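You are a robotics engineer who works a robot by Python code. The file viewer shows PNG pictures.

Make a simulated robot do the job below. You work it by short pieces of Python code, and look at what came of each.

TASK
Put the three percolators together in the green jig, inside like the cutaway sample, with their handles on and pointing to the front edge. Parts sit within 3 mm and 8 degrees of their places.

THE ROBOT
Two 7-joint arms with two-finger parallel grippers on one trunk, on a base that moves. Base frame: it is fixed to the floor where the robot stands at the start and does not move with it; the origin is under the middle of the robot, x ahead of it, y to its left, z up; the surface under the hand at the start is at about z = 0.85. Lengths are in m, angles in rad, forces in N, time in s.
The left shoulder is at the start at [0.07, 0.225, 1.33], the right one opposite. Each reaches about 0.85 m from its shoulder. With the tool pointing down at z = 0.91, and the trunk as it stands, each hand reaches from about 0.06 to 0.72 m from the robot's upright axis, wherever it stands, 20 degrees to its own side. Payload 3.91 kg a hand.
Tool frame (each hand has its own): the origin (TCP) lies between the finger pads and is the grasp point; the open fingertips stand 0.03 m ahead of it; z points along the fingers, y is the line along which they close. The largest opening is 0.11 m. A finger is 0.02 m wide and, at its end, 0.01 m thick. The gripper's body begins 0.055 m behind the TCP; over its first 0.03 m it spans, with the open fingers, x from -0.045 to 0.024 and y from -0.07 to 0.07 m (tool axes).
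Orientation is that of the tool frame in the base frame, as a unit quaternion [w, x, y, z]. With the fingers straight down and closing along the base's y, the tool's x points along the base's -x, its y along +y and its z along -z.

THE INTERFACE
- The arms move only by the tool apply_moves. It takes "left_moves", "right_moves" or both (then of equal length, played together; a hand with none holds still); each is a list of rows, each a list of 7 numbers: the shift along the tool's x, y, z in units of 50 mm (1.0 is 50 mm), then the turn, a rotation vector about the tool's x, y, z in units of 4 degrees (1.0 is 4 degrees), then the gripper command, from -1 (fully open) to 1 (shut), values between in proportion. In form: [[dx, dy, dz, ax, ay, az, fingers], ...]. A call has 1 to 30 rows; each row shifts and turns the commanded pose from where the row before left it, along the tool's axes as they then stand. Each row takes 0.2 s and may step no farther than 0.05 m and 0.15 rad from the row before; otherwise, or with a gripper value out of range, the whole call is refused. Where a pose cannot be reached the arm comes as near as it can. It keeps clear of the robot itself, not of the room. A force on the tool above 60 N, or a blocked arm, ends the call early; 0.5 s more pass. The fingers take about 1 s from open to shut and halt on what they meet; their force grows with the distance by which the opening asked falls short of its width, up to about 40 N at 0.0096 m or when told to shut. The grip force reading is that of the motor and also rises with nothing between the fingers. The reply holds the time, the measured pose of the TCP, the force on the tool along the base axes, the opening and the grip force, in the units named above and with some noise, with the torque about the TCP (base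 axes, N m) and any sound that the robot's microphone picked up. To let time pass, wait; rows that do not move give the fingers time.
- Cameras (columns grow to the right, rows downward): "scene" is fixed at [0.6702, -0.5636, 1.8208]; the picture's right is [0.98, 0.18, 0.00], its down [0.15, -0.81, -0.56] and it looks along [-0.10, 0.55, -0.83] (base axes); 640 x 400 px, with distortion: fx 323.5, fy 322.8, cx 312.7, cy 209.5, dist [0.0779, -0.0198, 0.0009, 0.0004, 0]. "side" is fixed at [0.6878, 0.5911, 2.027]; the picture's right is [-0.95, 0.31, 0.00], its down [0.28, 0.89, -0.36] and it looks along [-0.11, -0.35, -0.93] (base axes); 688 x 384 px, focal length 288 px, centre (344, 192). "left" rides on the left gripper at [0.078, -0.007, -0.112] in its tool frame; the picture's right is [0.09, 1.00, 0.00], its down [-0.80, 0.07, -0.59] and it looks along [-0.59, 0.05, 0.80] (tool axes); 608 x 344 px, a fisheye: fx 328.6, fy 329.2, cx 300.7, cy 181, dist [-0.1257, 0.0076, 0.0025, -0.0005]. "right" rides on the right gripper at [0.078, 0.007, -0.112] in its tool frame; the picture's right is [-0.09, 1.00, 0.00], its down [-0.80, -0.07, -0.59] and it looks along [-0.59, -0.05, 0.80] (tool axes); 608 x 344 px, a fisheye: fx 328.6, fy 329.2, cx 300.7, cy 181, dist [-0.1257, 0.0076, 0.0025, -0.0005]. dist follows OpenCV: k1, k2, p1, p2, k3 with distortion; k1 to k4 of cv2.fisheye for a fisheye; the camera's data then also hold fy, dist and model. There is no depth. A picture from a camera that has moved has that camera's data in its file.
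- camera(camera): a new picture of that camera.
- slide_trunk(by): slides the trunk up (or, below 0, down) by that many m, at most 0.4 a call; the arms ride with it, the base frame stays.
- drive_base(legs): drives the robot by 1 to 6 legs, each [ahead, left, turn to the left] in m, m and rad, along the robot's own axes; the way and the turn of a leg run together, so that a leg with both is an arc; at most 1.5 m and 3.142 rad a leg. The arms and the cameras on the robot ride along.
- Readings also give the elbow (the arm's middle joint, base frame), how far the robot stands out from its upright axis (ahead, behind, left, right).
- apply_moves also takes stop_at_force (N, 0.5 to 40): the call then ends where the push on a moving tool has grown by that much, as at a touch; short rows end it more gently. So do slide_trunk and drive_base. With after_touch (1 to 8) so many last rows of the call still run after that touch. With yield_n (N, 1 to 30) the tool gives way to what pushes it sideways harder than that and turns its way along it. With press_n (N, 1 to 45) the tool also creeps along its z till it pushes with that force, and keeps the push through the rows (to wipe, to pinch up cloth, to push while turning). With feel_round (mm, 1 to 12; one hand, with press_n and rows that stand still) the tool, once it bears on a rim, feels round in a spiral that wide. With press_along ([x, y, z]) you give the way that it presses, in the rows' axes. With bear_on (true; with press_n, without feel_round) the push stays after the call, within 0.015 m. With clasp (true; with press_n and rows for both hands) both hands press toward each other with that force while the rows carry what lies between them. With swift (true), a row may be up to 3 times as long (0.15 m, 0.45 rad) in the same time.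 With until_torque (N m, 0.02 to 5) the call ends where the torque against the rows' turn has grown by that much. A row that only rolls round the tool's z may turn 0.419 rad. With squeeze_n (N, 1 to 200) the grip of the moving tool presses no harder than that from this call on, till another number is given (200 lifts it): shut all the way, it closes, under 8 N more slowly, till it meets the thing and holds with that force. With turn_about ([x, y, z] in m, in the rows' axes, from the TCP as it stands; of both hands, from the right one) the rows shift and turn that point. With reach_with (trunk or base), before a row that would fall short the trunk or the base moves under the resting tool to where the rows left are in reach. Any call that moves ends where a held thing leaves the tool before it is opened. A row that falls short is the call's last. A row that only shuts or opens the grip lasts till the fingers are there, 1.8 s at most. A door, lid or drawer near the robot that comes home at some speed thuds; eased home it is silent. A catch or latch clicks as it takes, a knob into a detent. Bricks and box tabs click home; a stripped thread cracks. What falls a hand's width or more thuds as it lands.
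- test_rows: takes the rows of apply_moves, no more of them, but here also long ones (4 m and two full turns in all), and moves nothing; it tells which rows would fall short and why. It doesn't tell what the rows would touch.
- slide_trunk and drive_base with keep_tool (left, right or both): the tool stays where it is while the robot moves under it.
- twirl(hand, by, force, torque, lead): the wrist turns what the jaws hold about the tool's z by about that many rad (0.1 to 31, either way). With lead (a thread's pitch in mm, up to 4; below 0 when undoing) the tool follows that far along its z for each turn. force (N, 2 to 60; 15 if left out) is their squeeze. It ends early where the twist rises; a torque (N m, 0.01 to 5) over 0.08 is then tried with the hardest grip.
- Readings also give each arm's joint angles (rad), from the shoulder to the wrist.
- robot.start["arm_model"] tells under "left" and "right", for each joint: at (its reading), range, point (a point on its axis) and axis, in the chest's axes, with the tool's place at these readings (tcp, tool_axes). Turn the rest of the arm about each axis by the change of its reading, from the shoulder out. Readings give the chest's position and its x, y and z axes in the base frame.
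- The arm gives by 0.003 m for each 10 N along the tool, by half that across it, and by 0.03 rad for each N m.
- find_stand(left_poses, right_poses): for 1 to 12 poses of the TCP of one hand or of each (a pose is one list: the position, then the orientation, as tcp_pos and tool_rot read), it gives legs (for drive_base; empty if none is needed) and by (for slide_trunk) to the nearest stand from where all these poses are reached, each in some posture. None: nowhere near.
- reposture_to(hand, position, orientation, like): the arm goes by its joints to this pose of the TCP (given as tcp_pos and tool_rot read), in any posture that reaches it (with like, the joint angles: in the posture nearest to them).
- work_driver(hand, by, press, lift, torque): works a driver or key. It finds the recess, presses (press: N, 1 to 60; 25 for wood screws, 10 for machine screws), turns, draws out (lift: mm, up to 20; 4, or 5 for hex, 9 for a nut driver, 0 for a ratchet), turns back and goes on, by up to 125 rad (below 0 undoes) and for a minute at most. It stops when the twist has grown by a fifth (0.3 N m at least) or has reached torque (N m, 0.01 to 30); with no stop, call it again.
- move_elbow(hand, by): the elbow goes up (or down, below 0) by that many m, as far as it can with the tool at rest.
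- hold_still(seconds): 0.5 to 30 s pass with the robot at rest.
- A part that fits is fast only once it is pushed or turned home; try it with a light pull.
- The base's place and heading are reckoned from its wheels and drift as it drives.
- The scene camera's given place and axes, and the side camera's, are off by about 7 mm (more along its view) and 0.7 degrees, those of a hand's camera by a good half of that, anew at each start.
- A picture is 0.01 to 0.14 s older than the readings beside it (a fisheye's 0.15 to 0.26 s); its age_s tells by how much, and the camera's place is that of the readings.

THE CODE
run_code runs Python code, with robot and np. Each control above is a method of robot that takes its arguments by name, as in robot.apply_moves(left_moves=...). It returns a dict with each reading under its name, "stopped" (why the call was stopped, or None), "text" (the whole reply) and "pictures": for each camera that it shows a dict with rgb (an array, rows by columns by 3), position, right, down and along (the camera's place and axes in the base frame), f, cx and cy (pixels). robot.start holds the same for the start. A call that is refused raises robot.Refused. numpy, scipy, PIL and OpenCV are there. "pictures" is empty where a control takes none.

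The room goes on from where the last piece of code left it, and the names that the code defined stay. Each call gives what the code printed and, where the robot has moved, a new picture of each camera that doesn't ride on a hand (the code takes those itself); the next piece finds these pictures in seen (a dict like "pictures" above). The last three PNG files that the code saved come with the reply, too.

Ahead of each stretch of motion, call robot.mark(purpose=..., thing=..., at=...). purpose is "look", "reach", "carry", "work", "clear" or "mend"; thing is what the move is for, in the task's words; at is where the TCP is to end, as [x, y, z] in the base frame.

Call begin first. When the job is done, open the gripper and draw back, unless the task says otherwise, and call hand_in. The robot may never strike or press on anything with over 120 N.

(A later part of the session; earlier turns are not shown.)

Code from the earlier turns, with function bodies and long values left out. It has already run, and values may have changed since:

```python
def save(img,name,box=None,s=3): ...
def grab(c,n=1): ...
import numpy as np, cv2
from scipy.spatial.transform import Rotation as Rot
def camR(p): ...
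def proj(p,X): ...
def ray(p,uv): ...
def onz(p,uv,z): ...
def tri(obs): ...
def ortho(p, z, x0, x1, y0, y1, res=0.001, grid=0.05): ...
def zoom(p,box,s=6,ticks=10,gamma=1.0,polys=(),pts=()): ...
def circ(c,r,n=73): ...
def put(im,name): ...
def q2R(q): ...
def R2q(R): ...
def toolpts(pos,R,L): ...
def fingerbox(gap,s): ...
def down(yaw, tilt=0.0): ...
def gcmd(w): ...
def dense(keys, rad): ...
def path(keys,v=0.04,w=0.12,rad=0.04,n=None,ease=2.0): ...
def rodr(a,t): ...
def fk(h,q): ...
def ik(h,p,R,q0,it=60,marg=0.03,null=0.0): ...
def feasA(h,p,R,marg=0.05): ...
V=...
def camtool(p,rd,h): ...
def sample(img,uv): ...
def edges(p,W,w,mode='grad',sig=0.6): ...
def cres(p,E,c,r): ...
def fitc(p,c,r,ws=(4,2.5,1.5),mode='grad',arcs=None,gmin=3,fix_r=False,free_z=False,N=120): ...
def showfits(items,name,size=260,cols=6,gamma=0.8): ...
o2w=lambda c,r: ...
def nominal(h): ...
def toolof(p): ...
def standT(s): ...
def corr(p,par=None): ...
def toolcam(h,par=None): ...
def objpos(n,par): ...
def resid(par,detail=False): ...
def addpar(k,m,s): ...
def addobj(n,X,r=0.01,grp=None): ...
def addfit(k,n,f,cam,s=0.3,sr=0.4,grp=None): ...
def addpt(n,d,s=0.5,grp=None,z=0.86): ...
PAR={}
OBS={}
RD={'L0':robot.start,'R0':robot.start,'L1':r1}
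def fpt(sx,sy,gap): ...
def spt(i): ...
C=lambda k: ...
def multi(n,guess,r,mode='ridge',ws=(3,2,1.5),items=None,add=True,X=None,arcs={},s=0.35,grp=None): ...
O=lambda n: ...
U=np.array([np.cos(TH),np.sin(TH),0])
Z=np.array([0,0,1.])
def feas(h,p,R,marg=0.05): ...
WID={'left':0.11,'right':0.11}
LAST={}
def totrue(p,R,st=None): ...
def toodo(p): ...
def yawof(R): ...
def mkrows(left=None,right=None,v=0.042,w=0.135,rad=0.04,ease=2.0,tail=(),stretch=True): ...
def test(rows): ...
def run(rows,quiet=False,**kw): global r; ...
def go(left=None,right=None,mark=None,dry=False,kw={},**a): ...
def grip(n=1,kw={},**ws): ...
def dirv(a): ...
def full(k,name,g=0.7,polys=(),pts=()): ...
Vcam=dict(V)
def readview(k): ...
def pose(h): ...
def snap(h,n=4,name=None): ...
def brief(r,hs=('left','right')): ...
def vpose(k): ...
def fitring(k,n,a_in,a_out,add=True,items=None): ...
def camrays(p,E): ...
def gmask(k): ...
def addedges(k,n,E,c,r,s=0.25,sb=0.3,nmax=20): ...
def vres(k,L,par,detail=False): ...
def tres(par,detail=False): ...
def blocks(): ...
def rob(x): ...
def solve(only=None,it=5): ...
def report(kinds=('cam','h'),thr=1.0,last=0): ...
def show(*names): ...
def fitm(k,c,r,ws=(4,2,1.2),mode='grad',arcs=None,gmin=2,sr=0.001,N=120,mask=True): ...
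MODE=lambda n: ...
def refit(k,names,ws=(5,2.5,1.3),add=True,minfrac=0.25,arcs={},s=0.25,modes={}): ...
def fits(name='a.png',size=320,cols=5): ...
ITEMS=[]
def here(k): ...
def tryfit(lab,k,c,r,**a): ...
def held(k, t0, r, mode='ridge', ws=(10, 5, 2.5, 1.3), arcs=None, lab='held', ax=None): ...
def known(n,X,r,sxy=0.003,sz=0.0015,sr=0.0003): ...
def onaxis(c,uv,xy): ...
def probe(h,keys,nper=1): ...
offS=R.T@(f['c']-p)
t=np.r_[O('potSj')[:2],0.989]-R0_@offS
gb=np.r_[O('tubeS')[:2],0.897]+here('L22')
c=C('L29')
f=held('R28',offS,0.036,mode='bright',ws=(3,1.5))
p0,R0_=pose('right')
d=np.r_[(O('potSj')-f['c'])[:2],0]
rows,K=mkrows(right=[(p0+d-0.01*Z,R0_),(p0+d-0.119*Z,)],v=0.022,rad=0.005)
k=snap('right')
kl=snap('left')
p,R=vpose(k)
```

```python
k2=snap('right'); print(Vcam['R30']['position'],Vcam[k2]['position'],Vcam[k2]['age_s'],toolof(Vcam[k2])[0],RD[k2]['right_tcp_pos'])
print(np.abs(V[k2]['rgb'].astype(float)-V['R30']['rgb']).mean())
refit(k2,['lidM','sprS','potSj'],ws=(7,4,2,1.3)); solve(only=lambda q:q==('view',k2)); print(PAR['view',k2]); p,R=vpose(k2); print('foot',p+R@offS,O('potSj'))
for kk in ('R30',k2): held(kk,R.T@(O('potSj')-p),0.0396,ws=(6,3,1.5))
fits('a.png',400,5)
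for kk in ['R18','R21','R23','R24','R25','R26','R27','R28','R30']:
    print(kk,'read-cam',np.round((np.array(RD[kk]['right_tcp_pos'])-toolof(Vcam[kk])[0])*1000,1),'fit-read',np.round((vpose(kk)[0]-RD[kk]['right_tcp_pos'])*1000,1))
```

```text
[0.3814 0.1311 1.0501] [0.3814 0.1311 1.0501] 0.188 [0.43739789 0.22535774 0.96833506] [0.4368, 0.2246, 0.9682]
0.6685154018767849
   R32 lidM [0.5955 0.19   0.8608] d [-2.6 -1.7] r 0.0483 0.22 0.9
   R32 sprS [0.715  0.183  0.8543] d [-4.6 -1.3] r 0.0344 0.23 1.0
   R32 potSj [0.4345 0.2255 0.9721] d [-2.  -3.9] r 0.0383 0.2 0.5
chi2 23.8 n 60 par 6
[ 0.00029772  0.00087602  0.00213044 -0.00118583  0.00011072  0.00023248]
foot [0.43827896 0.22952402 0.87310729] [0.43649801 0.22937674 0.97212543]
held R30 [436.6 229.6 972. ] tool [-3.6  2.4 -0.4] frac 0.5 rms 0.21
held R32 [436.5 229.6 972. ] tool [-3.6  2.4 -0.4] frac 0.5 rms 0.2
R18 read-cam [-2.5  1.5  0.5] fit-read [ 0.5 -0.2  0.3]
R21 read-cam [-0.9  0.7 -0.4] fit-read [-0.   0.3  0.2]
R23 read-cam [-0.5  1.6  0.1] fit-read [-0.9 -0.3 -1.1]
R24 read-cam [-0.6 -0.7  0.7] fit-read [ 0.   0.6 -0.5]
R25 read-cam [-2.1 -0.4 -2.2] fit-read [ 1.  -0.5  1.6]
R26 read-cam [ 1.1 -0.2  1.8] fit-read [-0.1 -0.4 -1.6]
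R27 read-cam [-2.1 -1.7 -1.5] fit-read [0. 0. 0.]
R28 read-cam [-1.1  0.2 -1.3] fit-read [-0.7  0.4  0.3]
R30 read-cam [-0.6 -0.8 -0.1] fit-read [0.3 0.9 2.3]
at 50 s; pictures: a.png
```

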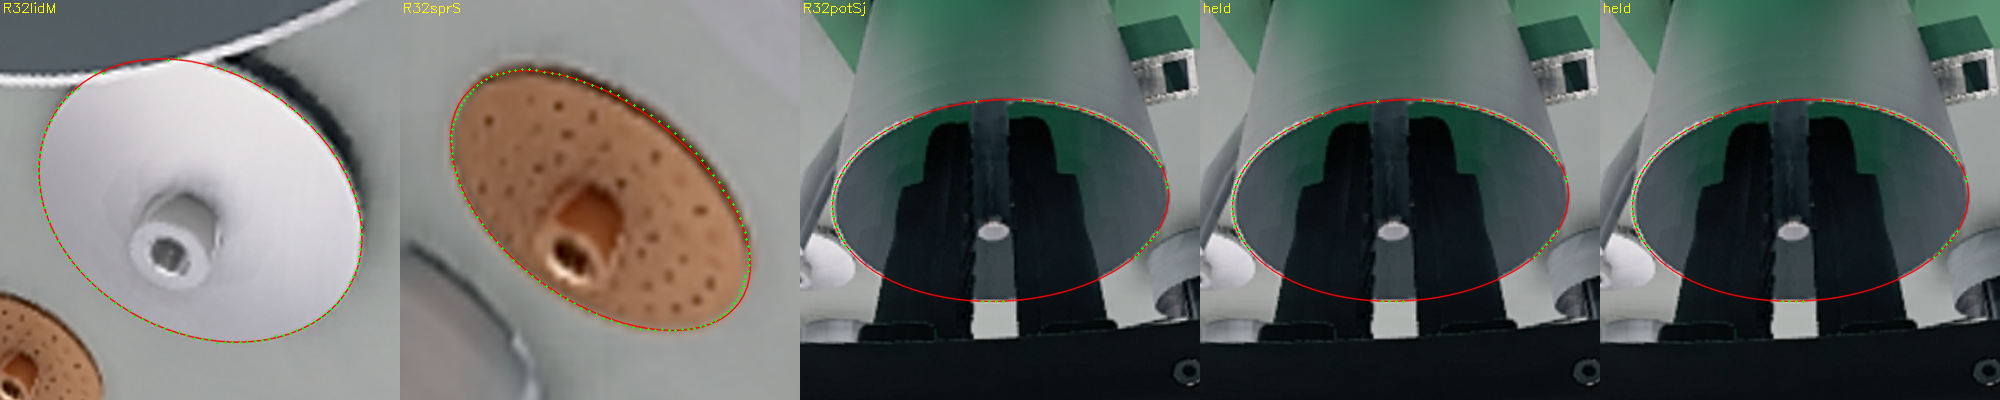

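```python
for key in [kk for kk in OBS if kk[0] in('R32','R30')]: OBS.pop(key)
def readview(k):
    p=dict(Vcam[k]); h=p['cam']; rd=RD[k]; pc,Rc=toolof(p); Rr=q2R(rd[h+'_tool_rot'])
    Rt=Rot.from_matrix([Rc,Rr]).mean().as_matrix(); pt=(pc+np.array(rd[h+'_tcp_pos']))/2; t,Rn=nominal(h); R=Rn@Rt.T
    p.update(position=pt+Rt@t,right=R[0],down=R[1],along=R[2]); return p
def shift(h,steps,w=None):
    # rows for shifts given in the base frame
    p,R=pose(h); g=gcmd(WID[h] if w is None else w)
    return [[float(x) for x in R.T@np.array(s,float)/0.05]+[0,0,0,g] for s in steps]
rows={'right':shift('right',[(-0.0018,0,-0.002),(0,0,-0.002)]+[(0,0,-0.0015)]*4)}
robot.mark(purpose='carry',thing='small stem',at=[float(x) for x in pose('right')[0]+[-0.0018,0,-0.007]])
run(rows,stop_at_force=3)
p,R=pose('right'); print('foot',p+R@offS)
for k in Vcam:
    if k in RD: V[k]=readview(k)
solve(); report(last=12)
```

```text
t 51.6 stopped stopped in row 4 (right hand): the force on the tool changed by as much as was asked; the commanded pose now lies on the row's line, as far along as the tool got
  right [0.4343 0.2264 0.9631] yaw 63.0 z [ 0.137  0.279 -0.951] F [-0.2, 0.7, 0.5] M [-0.02, -0.04, -0.01] gap 0.0086 39.8 q [1.58, -0.32, -2.0, 1.2, -0.88, 0.01, 2.04]
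  > stopped in row 4 (right hand): the force on the tool changed by as much as was asked; the commanded pose now lies on the row's line, as far along as the tool got
foot [0.43544025 0.23025618 0.86575911]
chi2 321.2 n 1494 par 336
('cam', 'left') [ 0.4 -6.2  2.1  7.4  0.4 12.9] +- [0.2 0.6 0.7 1.  1.  0.8]
('cam', 'right') [-0.9 -2.4  7.6  2.2  2.6  1.8] +- [0.2 0.6 0.7 1.1 1.1 0.8]
('cam', 'scene') [ 5.   6.8 -2.3 -1.9 -5.   2.3] +- [3.  2.9 2.  2.5 2.6 1.8]
('cam', 'side') [ 7.1  6.6 -1.4  1.1 -5.5 -3.4] +- [4.  3.9 2.4 3.2 3.3 1.6]
('h', 'table') [853.4] +- [0.9]
('h', 'spr') [1.1] +- [0.5]
('h', 'stem') [0.7] +- [0.8]
('h', 'lid') [7.6] +- [0.5]
('h', 'jig') [8.6] +- [0.6]
('h', 'lugS') [83.7] +- [0.7]
('view', 'R32') [-0. -0. -0.  0.  0.  0.]
('view', 'L31') [0. 0. 0. 0. 0. 0.]
('view', 'R30') [-0. -0. -0.  0.  0.  0.]
('view', 'L29') [0. 0. 0. 0. 0. 0.]
('view', 'R28') [-1.3  0.6  0.1 -0.1 -1.1 -0.5]
('view', 'R27') [0. 0. 0. 0. 0. 0.]
('view', 'R26') [ 0.3 -0.6 -1.1 -0.3  0.   0.5]
('view', 'R25') [ 0.  -0.7  0.5  0.5 -0.6  0.1]
('view', 'R24') [-0.2  0.2 -0.4 -0.1 -0.1  0. ]
('view', 'R23') [-1.4  0.5 -1.2 -0.4 -0.6  0.1]
('view', 'L22') [-0.1 -0.3  0.1  0.4  0.3 -0.3]
('view', 'R21') [-0.3  0.4  0.  -0.1  0.1 -0.6]
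  res ('R0', 'lugM', array([1.08, 0.31]))
  res ('R18', 'lugM', array([-0.2, -1.1]))
  res ('L17', 'topS', array([-1.35,  0.29]))
  res ('R21', 'jigBL', array([-0.45,  1.32]))
  res ('L22', 'jigBL', array([0.35, 1.02]))
at 52 s; pictures: scene, side
```

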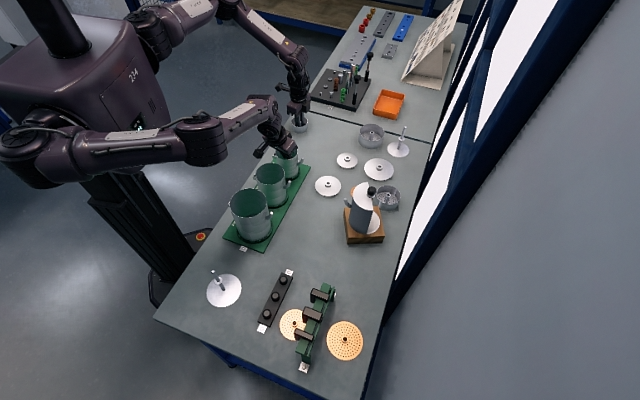

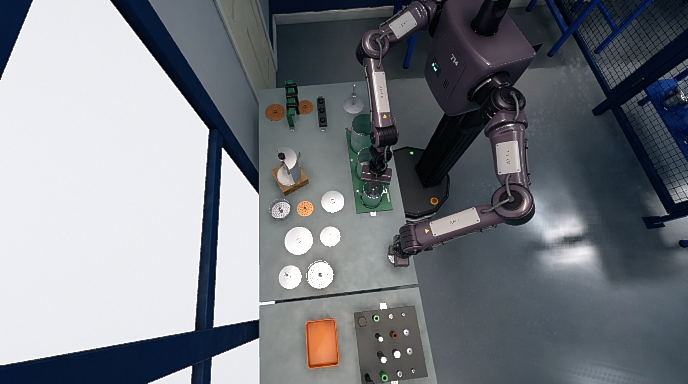

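```python
def loc(k,names,ws=(6,3,1.5),**a):
    refit(k,names,ws=ws,**a); solve(only=lambda q:q==('view',k)); 
    n0=len(ITEMS); ITEMS.clear()
    import io,contextlib
    with contextlib.redirect_stdout(io.StringIO()):
        refit(k,names,ws=(2,1.3),**a); solve(only=lambda q:q==('view',k))
    print('  view',k,np.round(PAR['view',k]*1000,1)); return vpose(k)
k=snap('right'); p,R=loc(k,['lidM','sprS','potSj']); print('foot',p+R@offS,O('potSj'))
top=onz(C(k),(304.5,189.7),(p+R@offS)[2]+0.099); print('top',top); ITEMS.clear()
```

```text
R33 lidM [0.5972 0.192  0.8611] d [-0.6  0.3] r 0.0488 0.19 0.72
   R33 sprS [0.7174 0.1848 0.8545] d [-2.   0.5] r 0.0347 0.26 1.0
   R33 potSj [0.4357 0.2299 0.9723] d [-0.5  0.3] r 0.0396 0.24 0.36
chi2 18.3 n 60 par 6
  view R33 [ 0.2 -0.4  0.   0.1  1.5  0.2]
foot [0.43683971 0.22964295 0.86626682] [0.43619642 0.22967524 0.97232706]
top [0.43783158 0.23079589 0.96526682]
at 52 s; pictures: none, as the robot has not moved
```

```python
robot.mark(purpose='clear',thing='small stem',at=[float(x) for x in pose('right')[0]])
grip(right=0.024)
k=snap('right'); loc(k,['lidM','sprS','potSj']); ITEMS.clear()
put(zoom(C(k),(260,150,350,230),8,10,0.7,[circ(np.r_[O('potSj')[:2],0.9653],0.0035)]),'c.png')
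p,R=vpose('L31'); fb=held('L31',[-0.001,0,0.0107],0.0345,ws=(5,2,1.3)); offB=R.T@(fb['c']-p); ITEMS.clear()
show('topL','stemL')
for tl in (0,10):
    Rs=down(60,tl); o=-0.017*Rs[:,2]-0.017*Z; a=O('topL')+o; b=np.r_[O('potLj')[:2],O('topL')[2]+0.012]+o
    print(tl,probe('right',[(pose('right')[0]+0.1*Z,),(a+0.08*Z,Rs),(a,),(a+0.175*Z,),(b+0.165*Z,),(b,)],2)[:300])
```

```text
t 52.4 stopped None
  right [0.4347 0.2257 0.9641] yaw 63.0 z [ 0.139  0.28  -0.95 ] F [0.5, 0.7, 0.1] M [0.0, 0.02, 0.0] gap 0.0241 0.0 q [1.58, -0.32, -2.0, 1.2, -0.88, 0.01, 2.05]
   R34 lidM [0.5982 0.1923 0.8611] d [0.3 0.6] r 0.0489 0.2 0.72
   R34 sprS [0.7189 0.1851 0.8545] d [-0.5  0.7] r 0.0347 0.25 1.0
   R34 potSj [0.4363 0.2305 0.9723] d [0.1 0.8] r 0.0399 0.29 0.26
chi2 16.8 n 60 par 6
  view R34 [ 0.  -0.3 -0.4  0.   0.9  1. ]
held L31 [426.3 492.2 888. ] tool [-0.7  0.1  9.8] frac 0.49 rms 0.24
topL [ 348.9 -265.   992.9   10. ] +- [ 0.8  1.   1.2 50. ]
stemL [ 348.9 -265.   854.1   52.2] +- [  0.8   1.  200.    1.3]
0 every row is in reach
10 every row is in reach
at 52 s; pictures: scene, side, c.png
```

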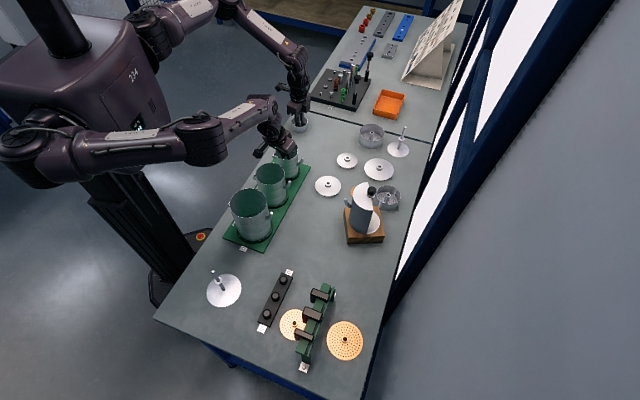

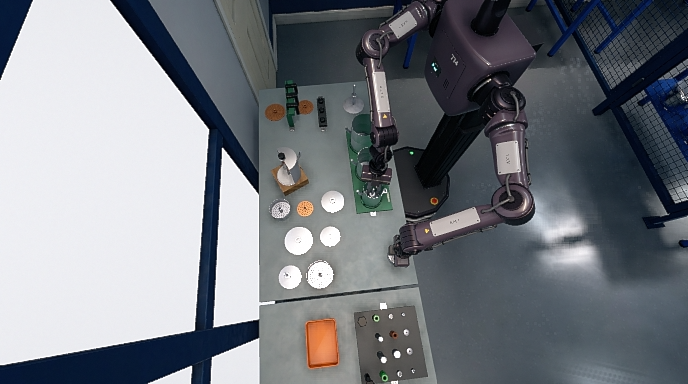

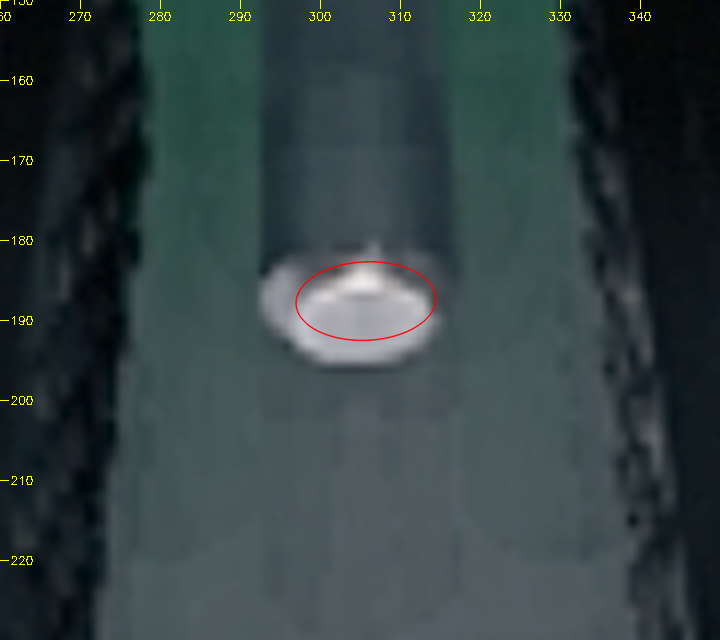

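```python
def go(left=None,right=None,mark=None,dry=False,kw={},settle=0,**a):
    rows,K=mkrows(left,right,**a)
    for h in rows: rows[h]+=[[0]*6+[rows[h][-1][6]]]*settle
    t=test(rows); print('rows',len(list(rows.values())[0]),t[:400])
    if dry: return rows
    if 'short' in t: raise Exception('not reachable')
    if mark:
        h=mark[2] if len(mark)>2 else list(K)[0]
        robot.mark(purpose=mark[0],thing=mark[1],at=[float(x) for x in toodo(K[h][-1][0])])
    return run(rows,**kw)
def pose(h):
    pc,Rc=toolof(grab(h)); Rt=Rot.from_matrix([Rc,q2R(LAST[h+'_tool_rot'])]).mean().as_matrix()
    return totrue((pc+np.array(LAST[h+'_tcp_pos']))/2,Rt)
stS=O('potSj')+[0.0007,0.0007,0]; stS[2]=0.9655
p,R=pose('right'); pl,Rl=pose('left'); Rs=down(55,0); a=O('topL')-0.004*Z
Rb=down(-20); tb=np.r_[stS[:2],0.984+0.034]-Rb@offB
go(right=[(p+0.12*Z,R,0.026),(a+0.09*Z,Rs,0.035),(a+0.05*Z,Rs,0.035)],left=[(pl+0.15*Z,Rl),(tb+0.02*Z,Rb),(tb,Rb)],mark=('carry','small basket','left'),rad=0.04,ease=2.5)
k=snap('left'); kr=snap('right'); print(k,kr); p,R=pose('left')
full(k,'a.png',polys=[circ(p+R@offB,0.0345)]+[circ(O(n),PAR['obj',n][3]) for n in ['potSj','potMj','lidM']])
full(kr,'b.png',polys=[circ(O(n),PAR['obj',n][3]) for n in ['stemL','potLj','sprM']],pts=[O('topL')])
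```

```text
rows 18 every row is in reach
t 57.3 stopped None
  left [0.4361 0.2299 1.0293] yaw -19.9 z [-0.002 -0.001 -1.   ] F [-0.3, -0.1, -0.9] M [-0.03, 0.0, 0.02] gap 0.0147 39.9 q [1.86, 0.89, -2.05, 1.96, -1.27, 0.07, 2.25]
  right [ 0.3468 -0.2658  1.0377] yaw 54.8 z [ 0.001 -0.004 -1.   ] F [0.0, -1.2, -0.3] M [0.01, -0.01, 0.02] gap 0.0349 0.0 q [2.03, 1.18, -2.2, 2.3, -1.31, -0.0, 1.68]
L35 R36
at 57 s; pictures: scene, side, a.png, b.png
```

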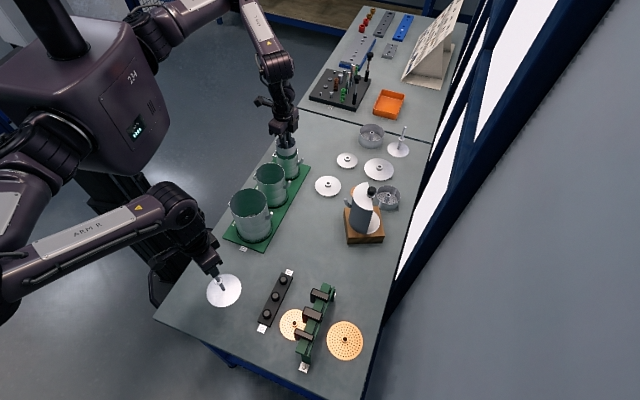

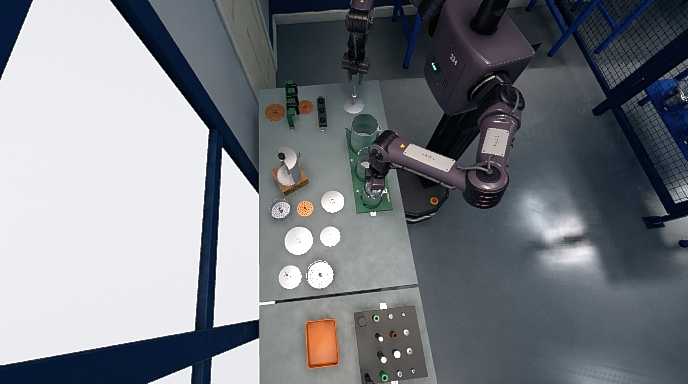

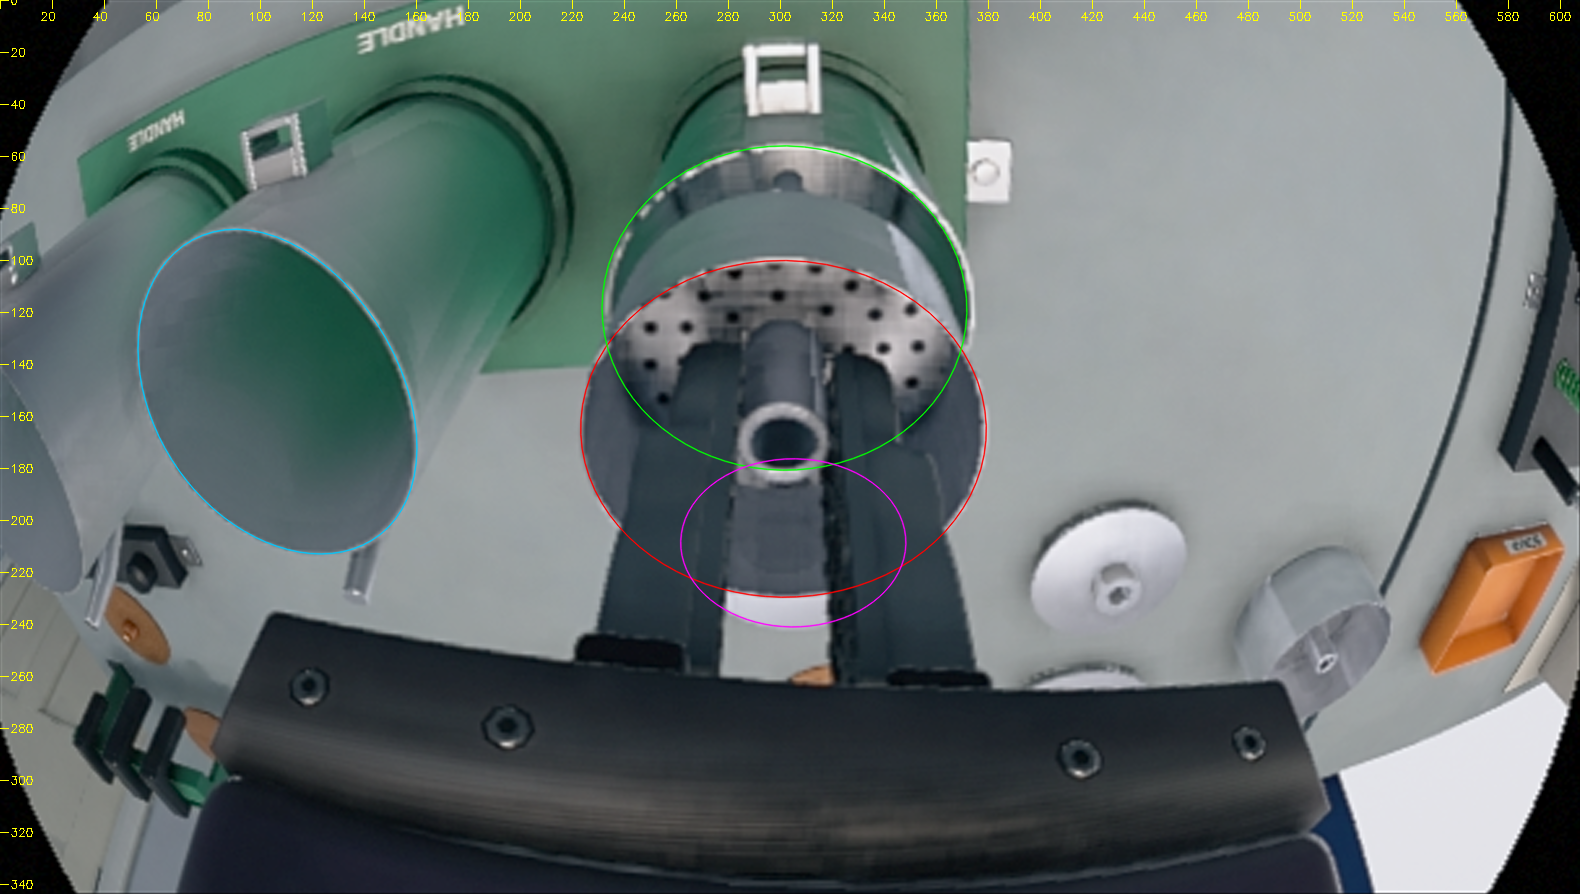

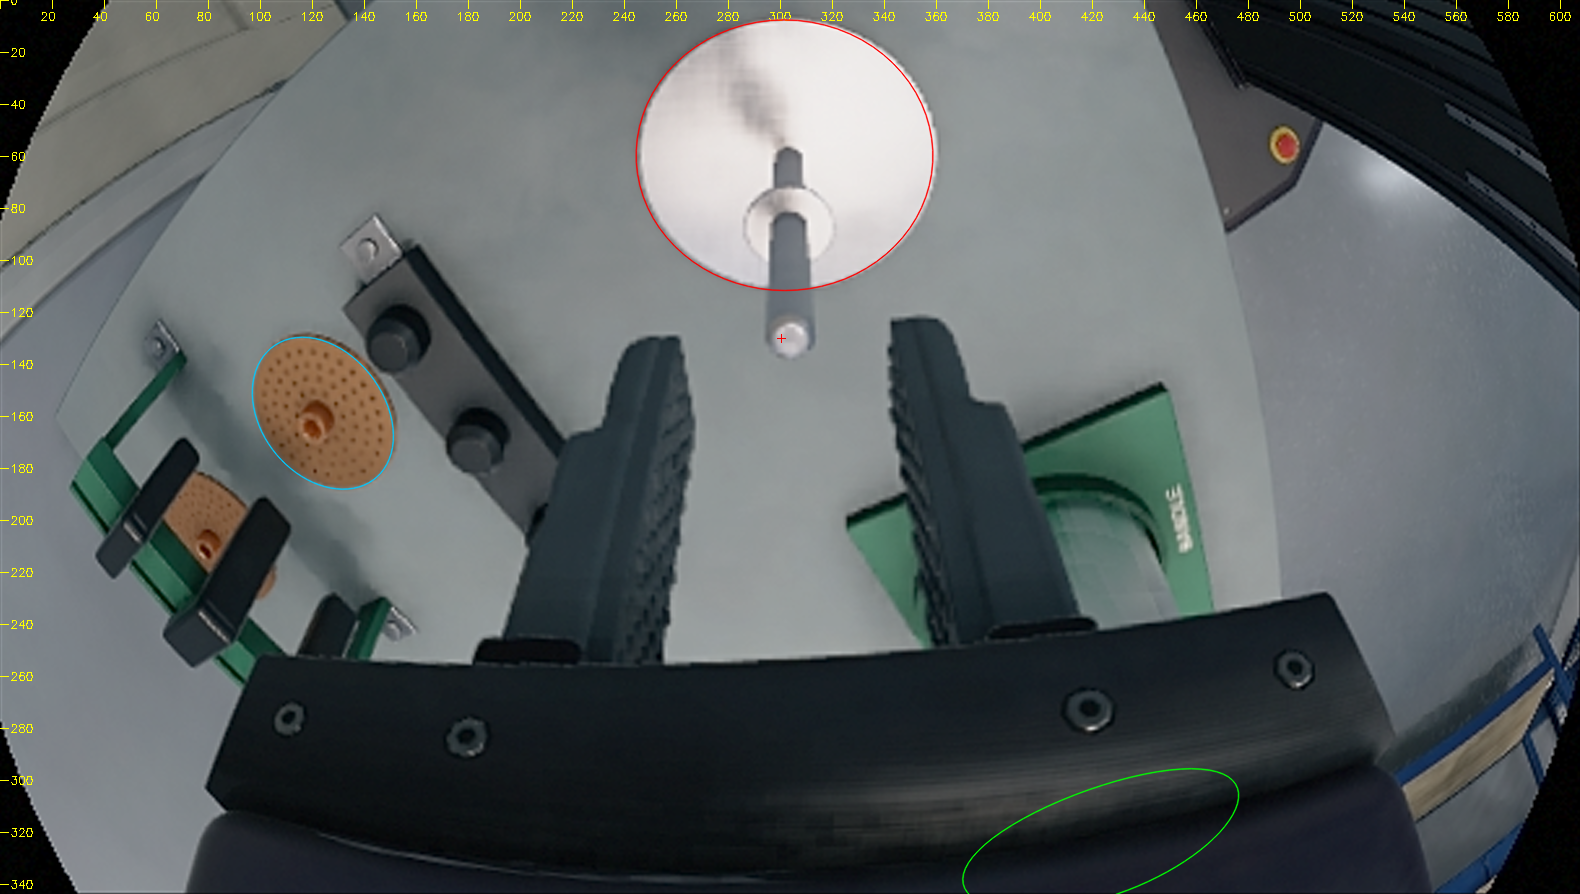

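```python
loc('L35',['potSj','potMj','lidS'],arcs=dict(potSj=[(70,250)]))
addpt('lugSj',dict(L35=(301.3,25.7)),0.5); addpt('jigFR',dict(L35=(30,61)),0.8)
known('lugMj',O('potMj')-0.0587*U-0.0345*Z,0.01,sxy=0.01); addpt('lugMj',dict(L35=(103.5,55)),0.8)
refit('R36',['stemL','sprM'],ws=(4,2,1.3)); addpt('topL',dict(R36=(304,130.6)),0.4); addpt('jigFR',dict(R36=(448.8,149.5)),0.7); addpt('jigBR',dict(R36=(325.7,202.5)),0.7)
addpt('knob3',dict(R36=(151.5,134.3)),0.6); addpt('knob2',dict(R36=(182.6,172.7)),0.6)
solve(); report(kinds=(),last=2); show('topL','stemL','potSj','lugSj','potMj','lugMj','knob2','knob3')
p,R=vpose('L35'); fb=held('L35',offB,0.0345,ws=(3,2,1.3)); bot=fb['c']+0.034*R[:,2]; print('basket bottom',bot,'stem',O('potSj')+[0.0007,0.0007,0])
fits('a.png',320,6)
put(zoom(C('L35'),(270,10,335,90),12,5,0.9,[circ(np.r_[O('potSj')[:2],0.872],0.0044)]),'b.png')
```

```text
L35 potSj [0.4368 0.2309 0.9723] d [0.6 1.2] r 0.0397 0.21 0.49
   L35 potMj [0.411  0.1023 0.9918] d [ 0.3 -0.5] r 0.0482 0.27 0.94
   L35 lidS [0.6539 0.3355 0.8611] d [1.3 1.6] r 0.0412 0.2 0.74
chi2 20.1 n 60 par 6
  view L35 [ 0.2 -1.3 -1.6 -0.1  0.1 -0.4]
   R36 stemL [ 0.3475 -0.2644  0.8541] d [-1.4  0.6] r 0.052 0.17 0.96
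   R36 sprM [ 0.5808 -0.3251  0.8545] d [-1.3  0.4] r 0.0425 0.16 0.98
chi2 389.1 n 1730 par 364
('view', 'R36') [ 0.8 -0.3  0.3 -1.4 -0.2  1.1]
('view', 'L35') [-0.1 -0.9 -0.7  0.3 -0.6  0.5]
  res ('R0', 'lugM', array([1.06, 0.33]))
  res ('R18', 'lugM', array([-0.17, -1.1 ]))
  res ('L17', 'topS', array([-1.31,  0.3 ]))
  res ('R21', 'jigBL', array([-0.52,  1.14]))
  res ('R36', 'jigBR', array([-0.17,  1.36]))
topL [ 348.4 -264.1  993.9   10. ] +- [ 0.5  0.5  0.9 50. ]
stemL [ 348.4 -264.1  854.    52.2] +- [  0.5   0.5 200.    0.3]
potSj [436.2 230.  972.2  39.8] +- [0.3 0.3 0.8 0.1]
lugSj [386.3 240.8 936.9  10. ] +- [  0.4   0.3 200.   50. ]
potMj [410.2 102.5 992.1  47.7] +- [0.4 0.4 0.7 0.2]
lugMj [352.3 114.5 957.3  10. ] +- [0.8 1.5 1.5 0.3]
knob2 [ 512.3 -264.6  880.7   10. ] +- [ 0.8  0.6  1.5 50. ]
knob3 [ 500.7 -317.8  882.3   10. ] +- [ 0.9  0.7  1.5 50. ]
held L35 [ 436.3  228.7 1019.3] tool [-0.3  0.   9.2] frac 0.49 rms 0.28
basket bottom [0.43619124 0.22867483 0.98534701] stem [0.43685744 0.23065033 0.97218735]
at 57 s; pictures: a.png, b.png
```

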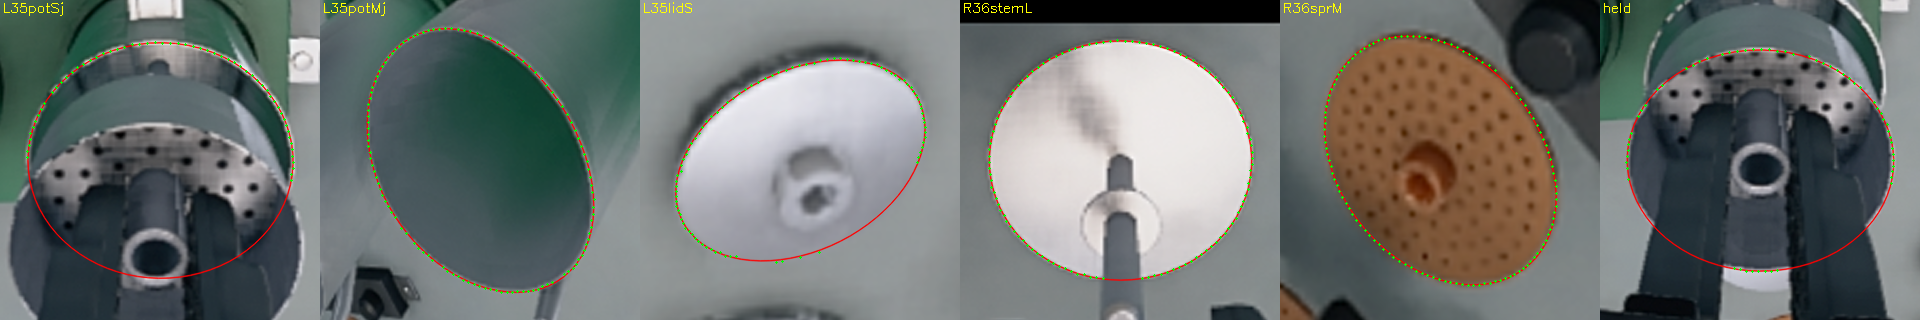

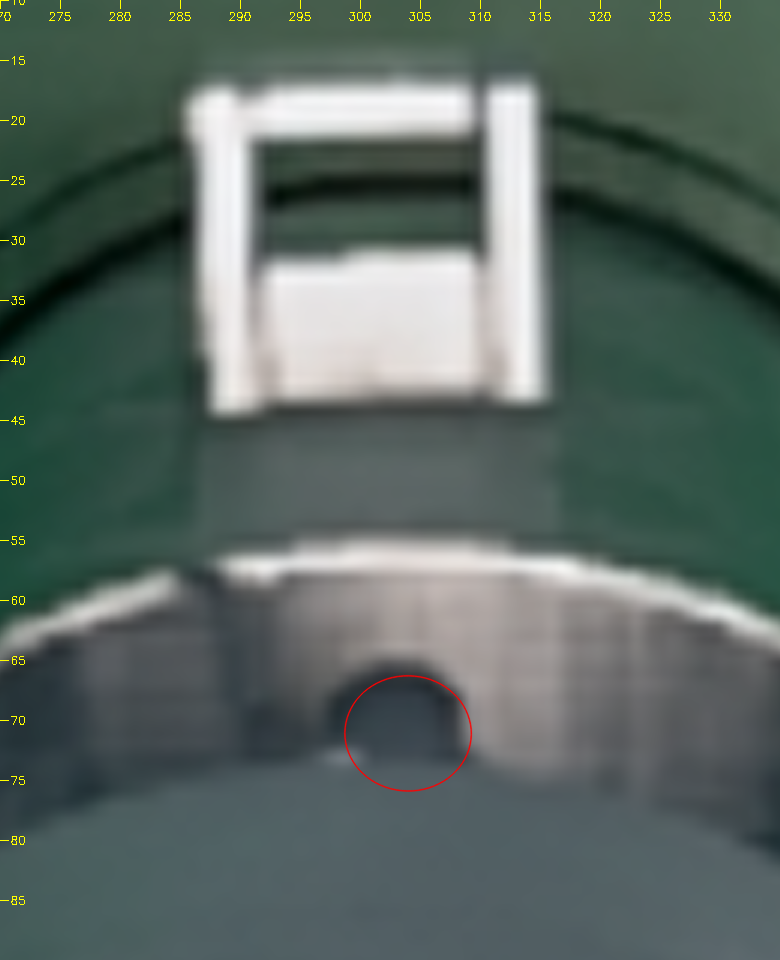

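```python
def padrows(rows):
    n=max(len(x) for x in rows.values())
    for h in rows: rows[h]=rows[h]+[[0]*6+[rows[h][-1][6]]]*(n-len(rows[h]))
    return rows
a=O('topL')-0.004*Z+here('R36')
rr,K=mkrows(right=[(a+0.025*Z,down(55),0.03),(a,None,0.024)],v=0.005,rad=0.01,ease=0.5)
rows=padrows({'left':shift('left',[(0.0003,0.0013,-0.004),(0,0,-0.005),(0,0,-0.005),(0,0,-0.004),(0,0,-0.003),(0,0,-0.003)]+[(0,0,-0.005)]*9+[(0,0,-0.003)]+[(0,0,-0.002)]*3),'right':rr['right']})
robot.mark(purpose='carry',thing='small basket',at=[float(x) for x in pose('left')[0]-0.073*Z])
run(rows,stop_at_force=4)
k=snap('left'); p,R=pose('left'); print('bottom',p+R@offB+0.034*R[:,2]); full(k,'a.png')
```

```text
t 61.2 stopped stopped in row 17 (left hand): the force on the tool changed by as much as was asked; the commanded pose now lies on the row's line, as far along as the tool got
  left [0.4351 0.2324 0.9584] yaw -20.0 z [-0.002 -0.    -1.   ] F [0.8, 0.1, 0.1] M [-0.03, 0.02, -0.03] gap 0.0147 40.2 q [1.7, 0.85, -2.11, 1.87, -1.12, -0.04, 2.2]
  right [ 0.3492 -0.2642  0.9888] yaw 55.3 z [ 0.002  0.007 -1.   ] F [0.0, 0.1, -0.7] M [-0.04, -0.01, 0.03] gap 0.024 0.0 q [1.88, 1.14, -2.24, 2.22, -1.18, -0.12, 1.62]
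  > stopped in row 17 (left hand): the force on the tool changed by as much as was asked; the commanded pose now lies on the row's line, as far along as the tool got
bottom [0.43569477 0.23225728 0.91461012]
at 61 s; pictures: scene, side, a.png
```

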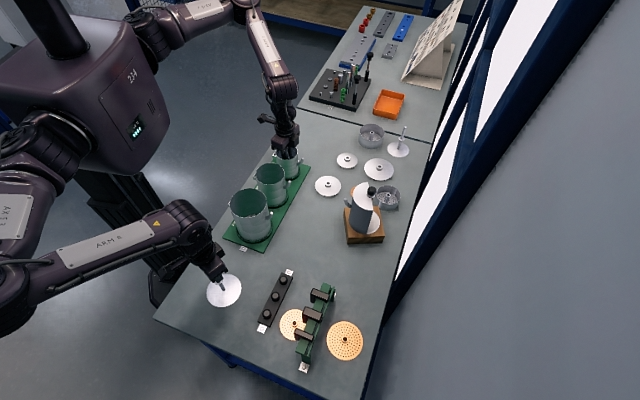

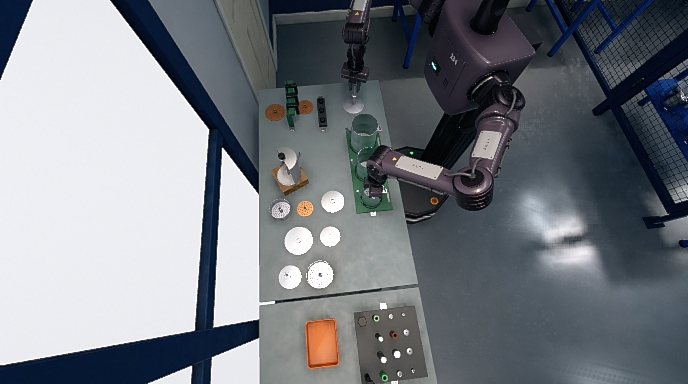

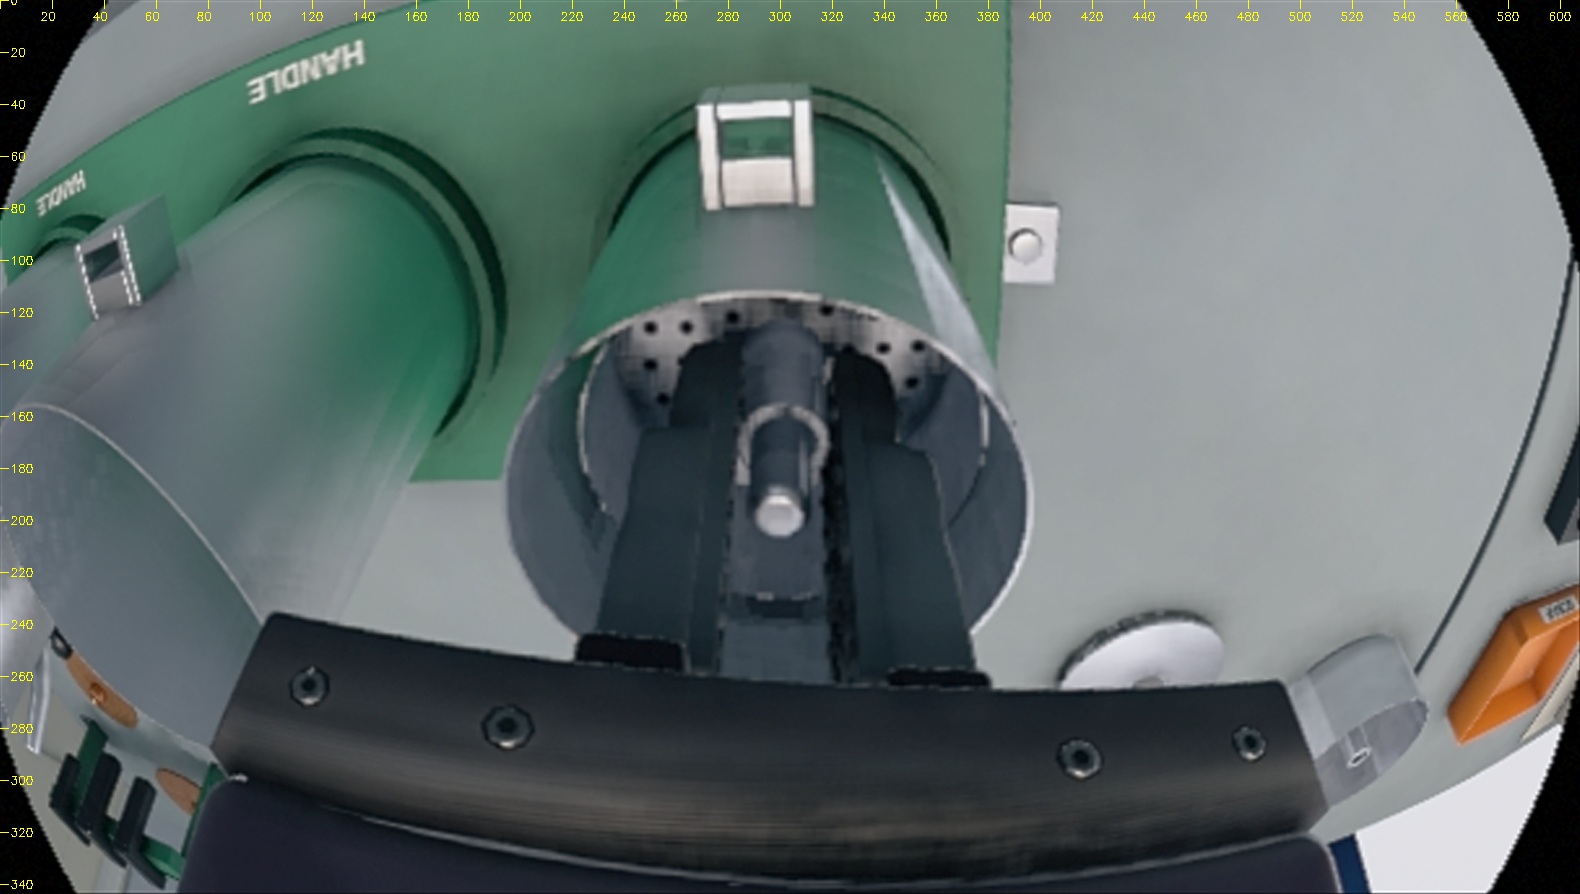

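```python
p,R=loc(k,['potSj','potMj'],minfrac=0.1); addpt('lugSj',{k:(290.7,52.8)},0.5); addpt('lugMj',{k:(39.5,100)},0.8); solve(only=lambda q:q in(('view',k),('obj','lugSj'),('obj','lugMj'))); p,R=vpose(k)
fb=held(k,offB,0.0345,ws=(3,2,1.3)); print('basket',fb['c'],p+R@offB,'pot',O('potSj'))
for z in (0.964,0.9655,0.967): print(onz(C(k),(299.6,197.5),z))
show('lugSj','lugMj'); fits('a.png',400,4)
put(zoom(C(k),(260,140,340,220),10,5,0.9,[circ(np.r_[O('potSj')[:2],0.9655],0.0035),circ(np.r_[O('potSj')[:2],0.9486],0.0065)]),'b.png')
```

```text
L37 potSj [0.4345 0.2301 0.9722] d [-1.7  0.1] r 0.0393 0.22 0.52
   L37 potMj [0.4084 0.1042 0.9921] d [-1.8  1.7] r 0.0472 0.24 0.48
chi2 14.8 n 40 par 6
  view L37 [ 0.9  0.   0.8  0.4  0.  -1.4]
chi2 35.9 n 202 par 14
held L37 [436.6 232.4 949.2] tool [-0.6  0.1 10. ] frac 0.26 rms 0.29
basket [0.43657364 0.23238738 0.94920087] [0.43666998 0.23236575 0.94945675] pot [0.43615744 0.22995033 0.97218735]
[0.43791424 0.23160275 0.964     ]
[0.43671547 0.23193031 0.9655    ]
[0.43551671 0.23225787 0.967     ]
lugSj [386.3 240.8 936.9  10. ] +- [  0.1   0.1 200.   50. ]
lugMj [352.2 114.3 956.8  10. ] +- [0.4 1.3 1.2 0.3]
at 61 s; pictures: a.png, b.png
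```

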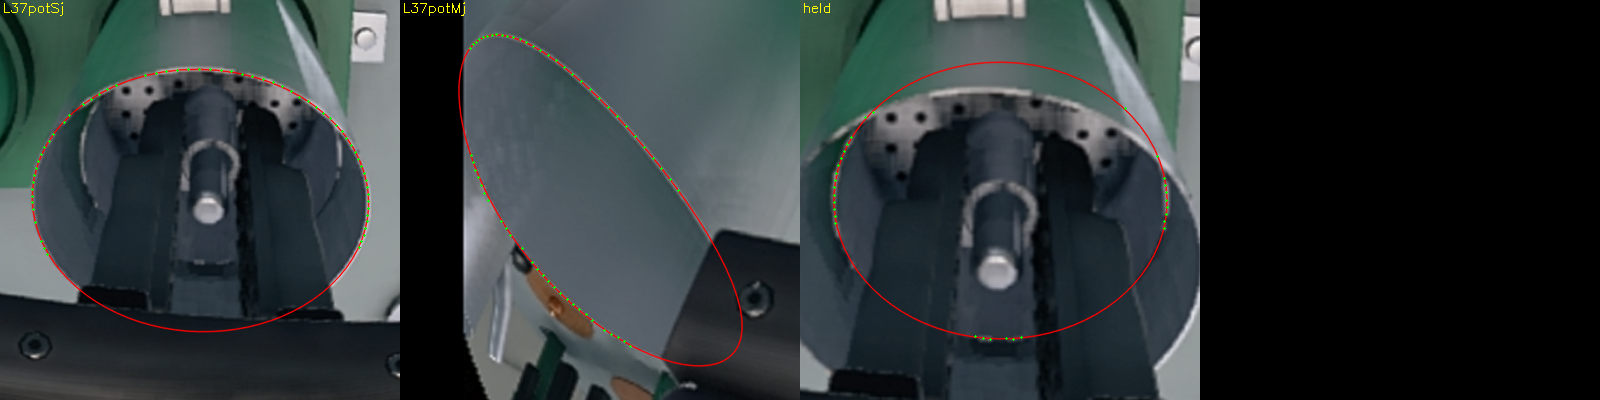

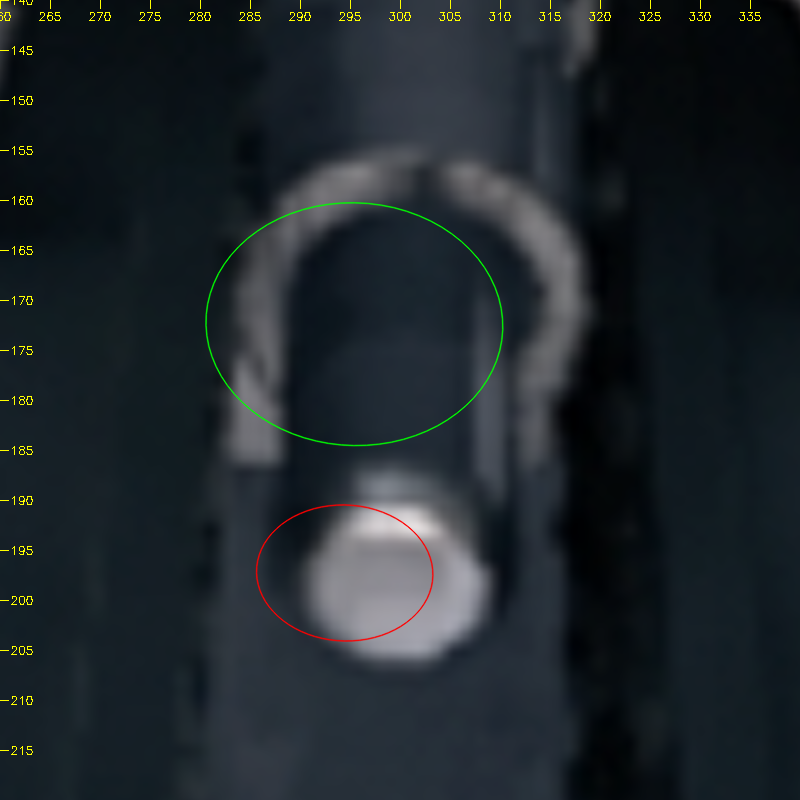

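```python
rows={'left':shift('left',[(-0.0004,-0.0024,0),(0,0,0),(0,0,0)]),'right':[[0]*6+[1.0]]*3}
robot.mark(purpose='carry',thing='small basket',at=[float(x) for x in pose('left')[0]+[-0.0004,-0.0024,0]])
run(rows)
k=snap('left'); p,R=loc(k,['potSj','potMj'],minfrac=0.1); print('basket',p+R@offB,'pot',O('potSj')); ITEMS.clear()
```

```text
t 61.9 stopped None
  left [0.4352 0.2292 0.9597] yaw -19.9 z [-0.002 -0.    -1.   ] F [0.1, 0.1, -0.8] M [0.0, 0.0, 0.0] gap 0.0147 40.1 q [1.7, 0.85, -2.11, 1.87, -1.13, -0.04, 2.21]
  right [ 0.3494 -0.2633  0.9895] yaw 55.3 z [ 0.     0.007 -1.   ] F [0.2, 0.3, 0.3] M [0.03, -0.03, -0.03] gap 0.0093 38.7 q [1.88, 1.14, -2.24, 2.22, -1.18, -0.12, 1.62]
   L38 potSj [0.4363 0.2291 0.9722] d [ 0.1 -0.9] r 0.0397 0.23 0.56
   L38 potMj [0.4102 0.1011 0.9921] d [ 0.  -1.4] r 0.048 0.26 0.52
chi2 10.6 n 40 par 6
  view L38 [ 0.   0.7 -0.2 -0.4 -0.2 -1.1]
basket [0.43595662 0.22995347 0.94962819] pot [0.43615744 0.22995033 0.97218735]
at 62 s; pictures: scene, side
```

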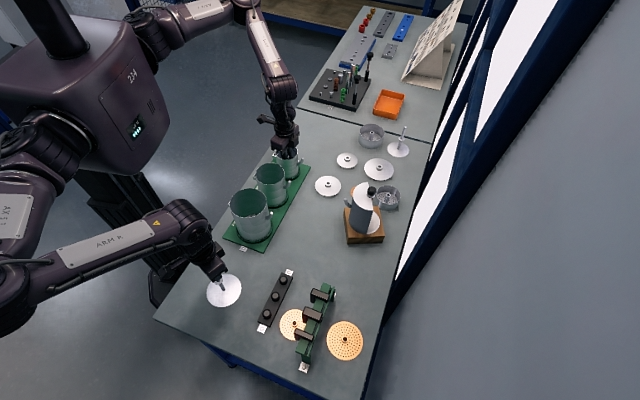

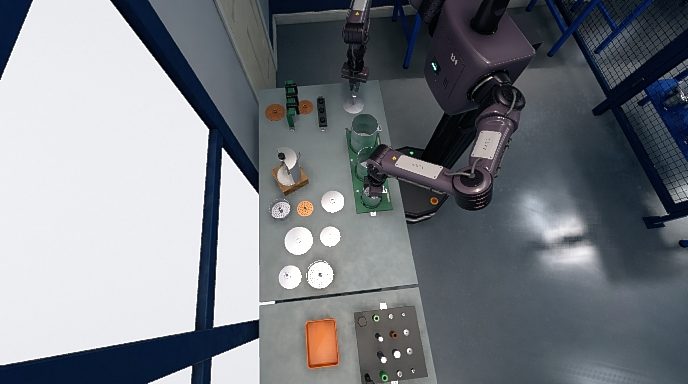

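```python
robot.mark(purpose='clear',thing='small basket',at=[float(x) for x in pose('left')[0]])
grip(left=0.026)
k=snap('left'); p,R=loc(k,['potSj','potMj'],minfrac=0.1); ITEMS.clear(); fb=held(k,offB,0.0345,ws=(3,2,1.3))
put(zoom(C(k),(260,140,340,220),8,5,0.9,[circ(np.r_[O('potSj')[:2],0.9655],0.0035),circ(np.r_[O('potSj')[:2],0.9486],0.0065)]),'c.png')
kr=snap('right'); p,R=vpose(kr); f=held(kr,R.T@(O('stemL')-p),0.0522,mode='bright',ws=(5,2.5,1.3)); offS=R.T@(f['c']-p); RgS=R; ITEMS.clear()
p0,R0_=pose('right'); t=np.r_[O('potLj')[:2],1.026]-R0_@offS
pl,Rl=pose('left')
go(right=[(p0+0.178*Z,R0_),(t+0.008*Z,),(t,)],left=[(pl+0.11*Z,Rl,0.028),(np.array([0.55,0.38,1.09]),down(-80),0.035)],mark=('carry','large stem','right'),rad={'right':0.02,'left':0.04},ease=2.5)
k=snap('right'); print(k); p,R=pose('right')
full(k,'b.png',polys=[circ(p+R@offS,0.0522)]+[circ(O(n),PAR['obj',n][3]) for n in ['potLj','potMj','potSj']])
```

```text
t 62.7 stopped None
  left [0.4335 0.23   0.9594] yaw -19.9 z [-0.003  0.001 -1.   ] F [-0.6, 0.0, -0.9] M [-0.01, 0.0, 0.02] gap 0.0256 0.1 q [1.7, 0.85, -2.11, 1.87, -1.13, -0.04, 2.21]
   L39 potSj [0.4337 0.2307 0.9722] d [-2.5  0.8] r 0.0394 0.19 0.46
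   L39 potMj [0.4079 0.104  0.9921] d [-2.4  1.5] r 0.0476 0.27 0.51
chi2 17.0 n 40 par 6
  view L39 [ 1.8 -0.7  0.6 -0.2  0.2 -0.8]
held L39 [436.1 229.5 949. ] tool [-0.7  0.3 11. ] frac 0.22 rms 0.28
held R40 [ 348.3 -264.3  853.9] tool [  2.2  -0.1 135.4] frac 0.8 rms 0.17
rows 13 every row is in reach
t 67.1 stopped None
  left [0.5515 0.3787 1.0912] yaw -80.2 z [ 0.002 -0.001 -1.   ] F [-0.2, 0.4, -1.1] M [0.01, 0.01, -0.01] gap 0.0347 0.1 q [2.06, 0.82, -2.31, 1.36, -1.27, 0.39, 0.65]
  right [ 0.3828 -0.0375  1.1615] yaw 55.4 z [ 0.003  0.009 -1.   ] F [-1.0, 0.6, -0.8] M [0.02, -0.01, 0.01] gap 0.0092 39.5 q [2.26, 0.36, -1.96, 2.06, -1.14, 0.5, 2.3]
R41
at 67 s; pictures: scene, side, c.png, b.png
```

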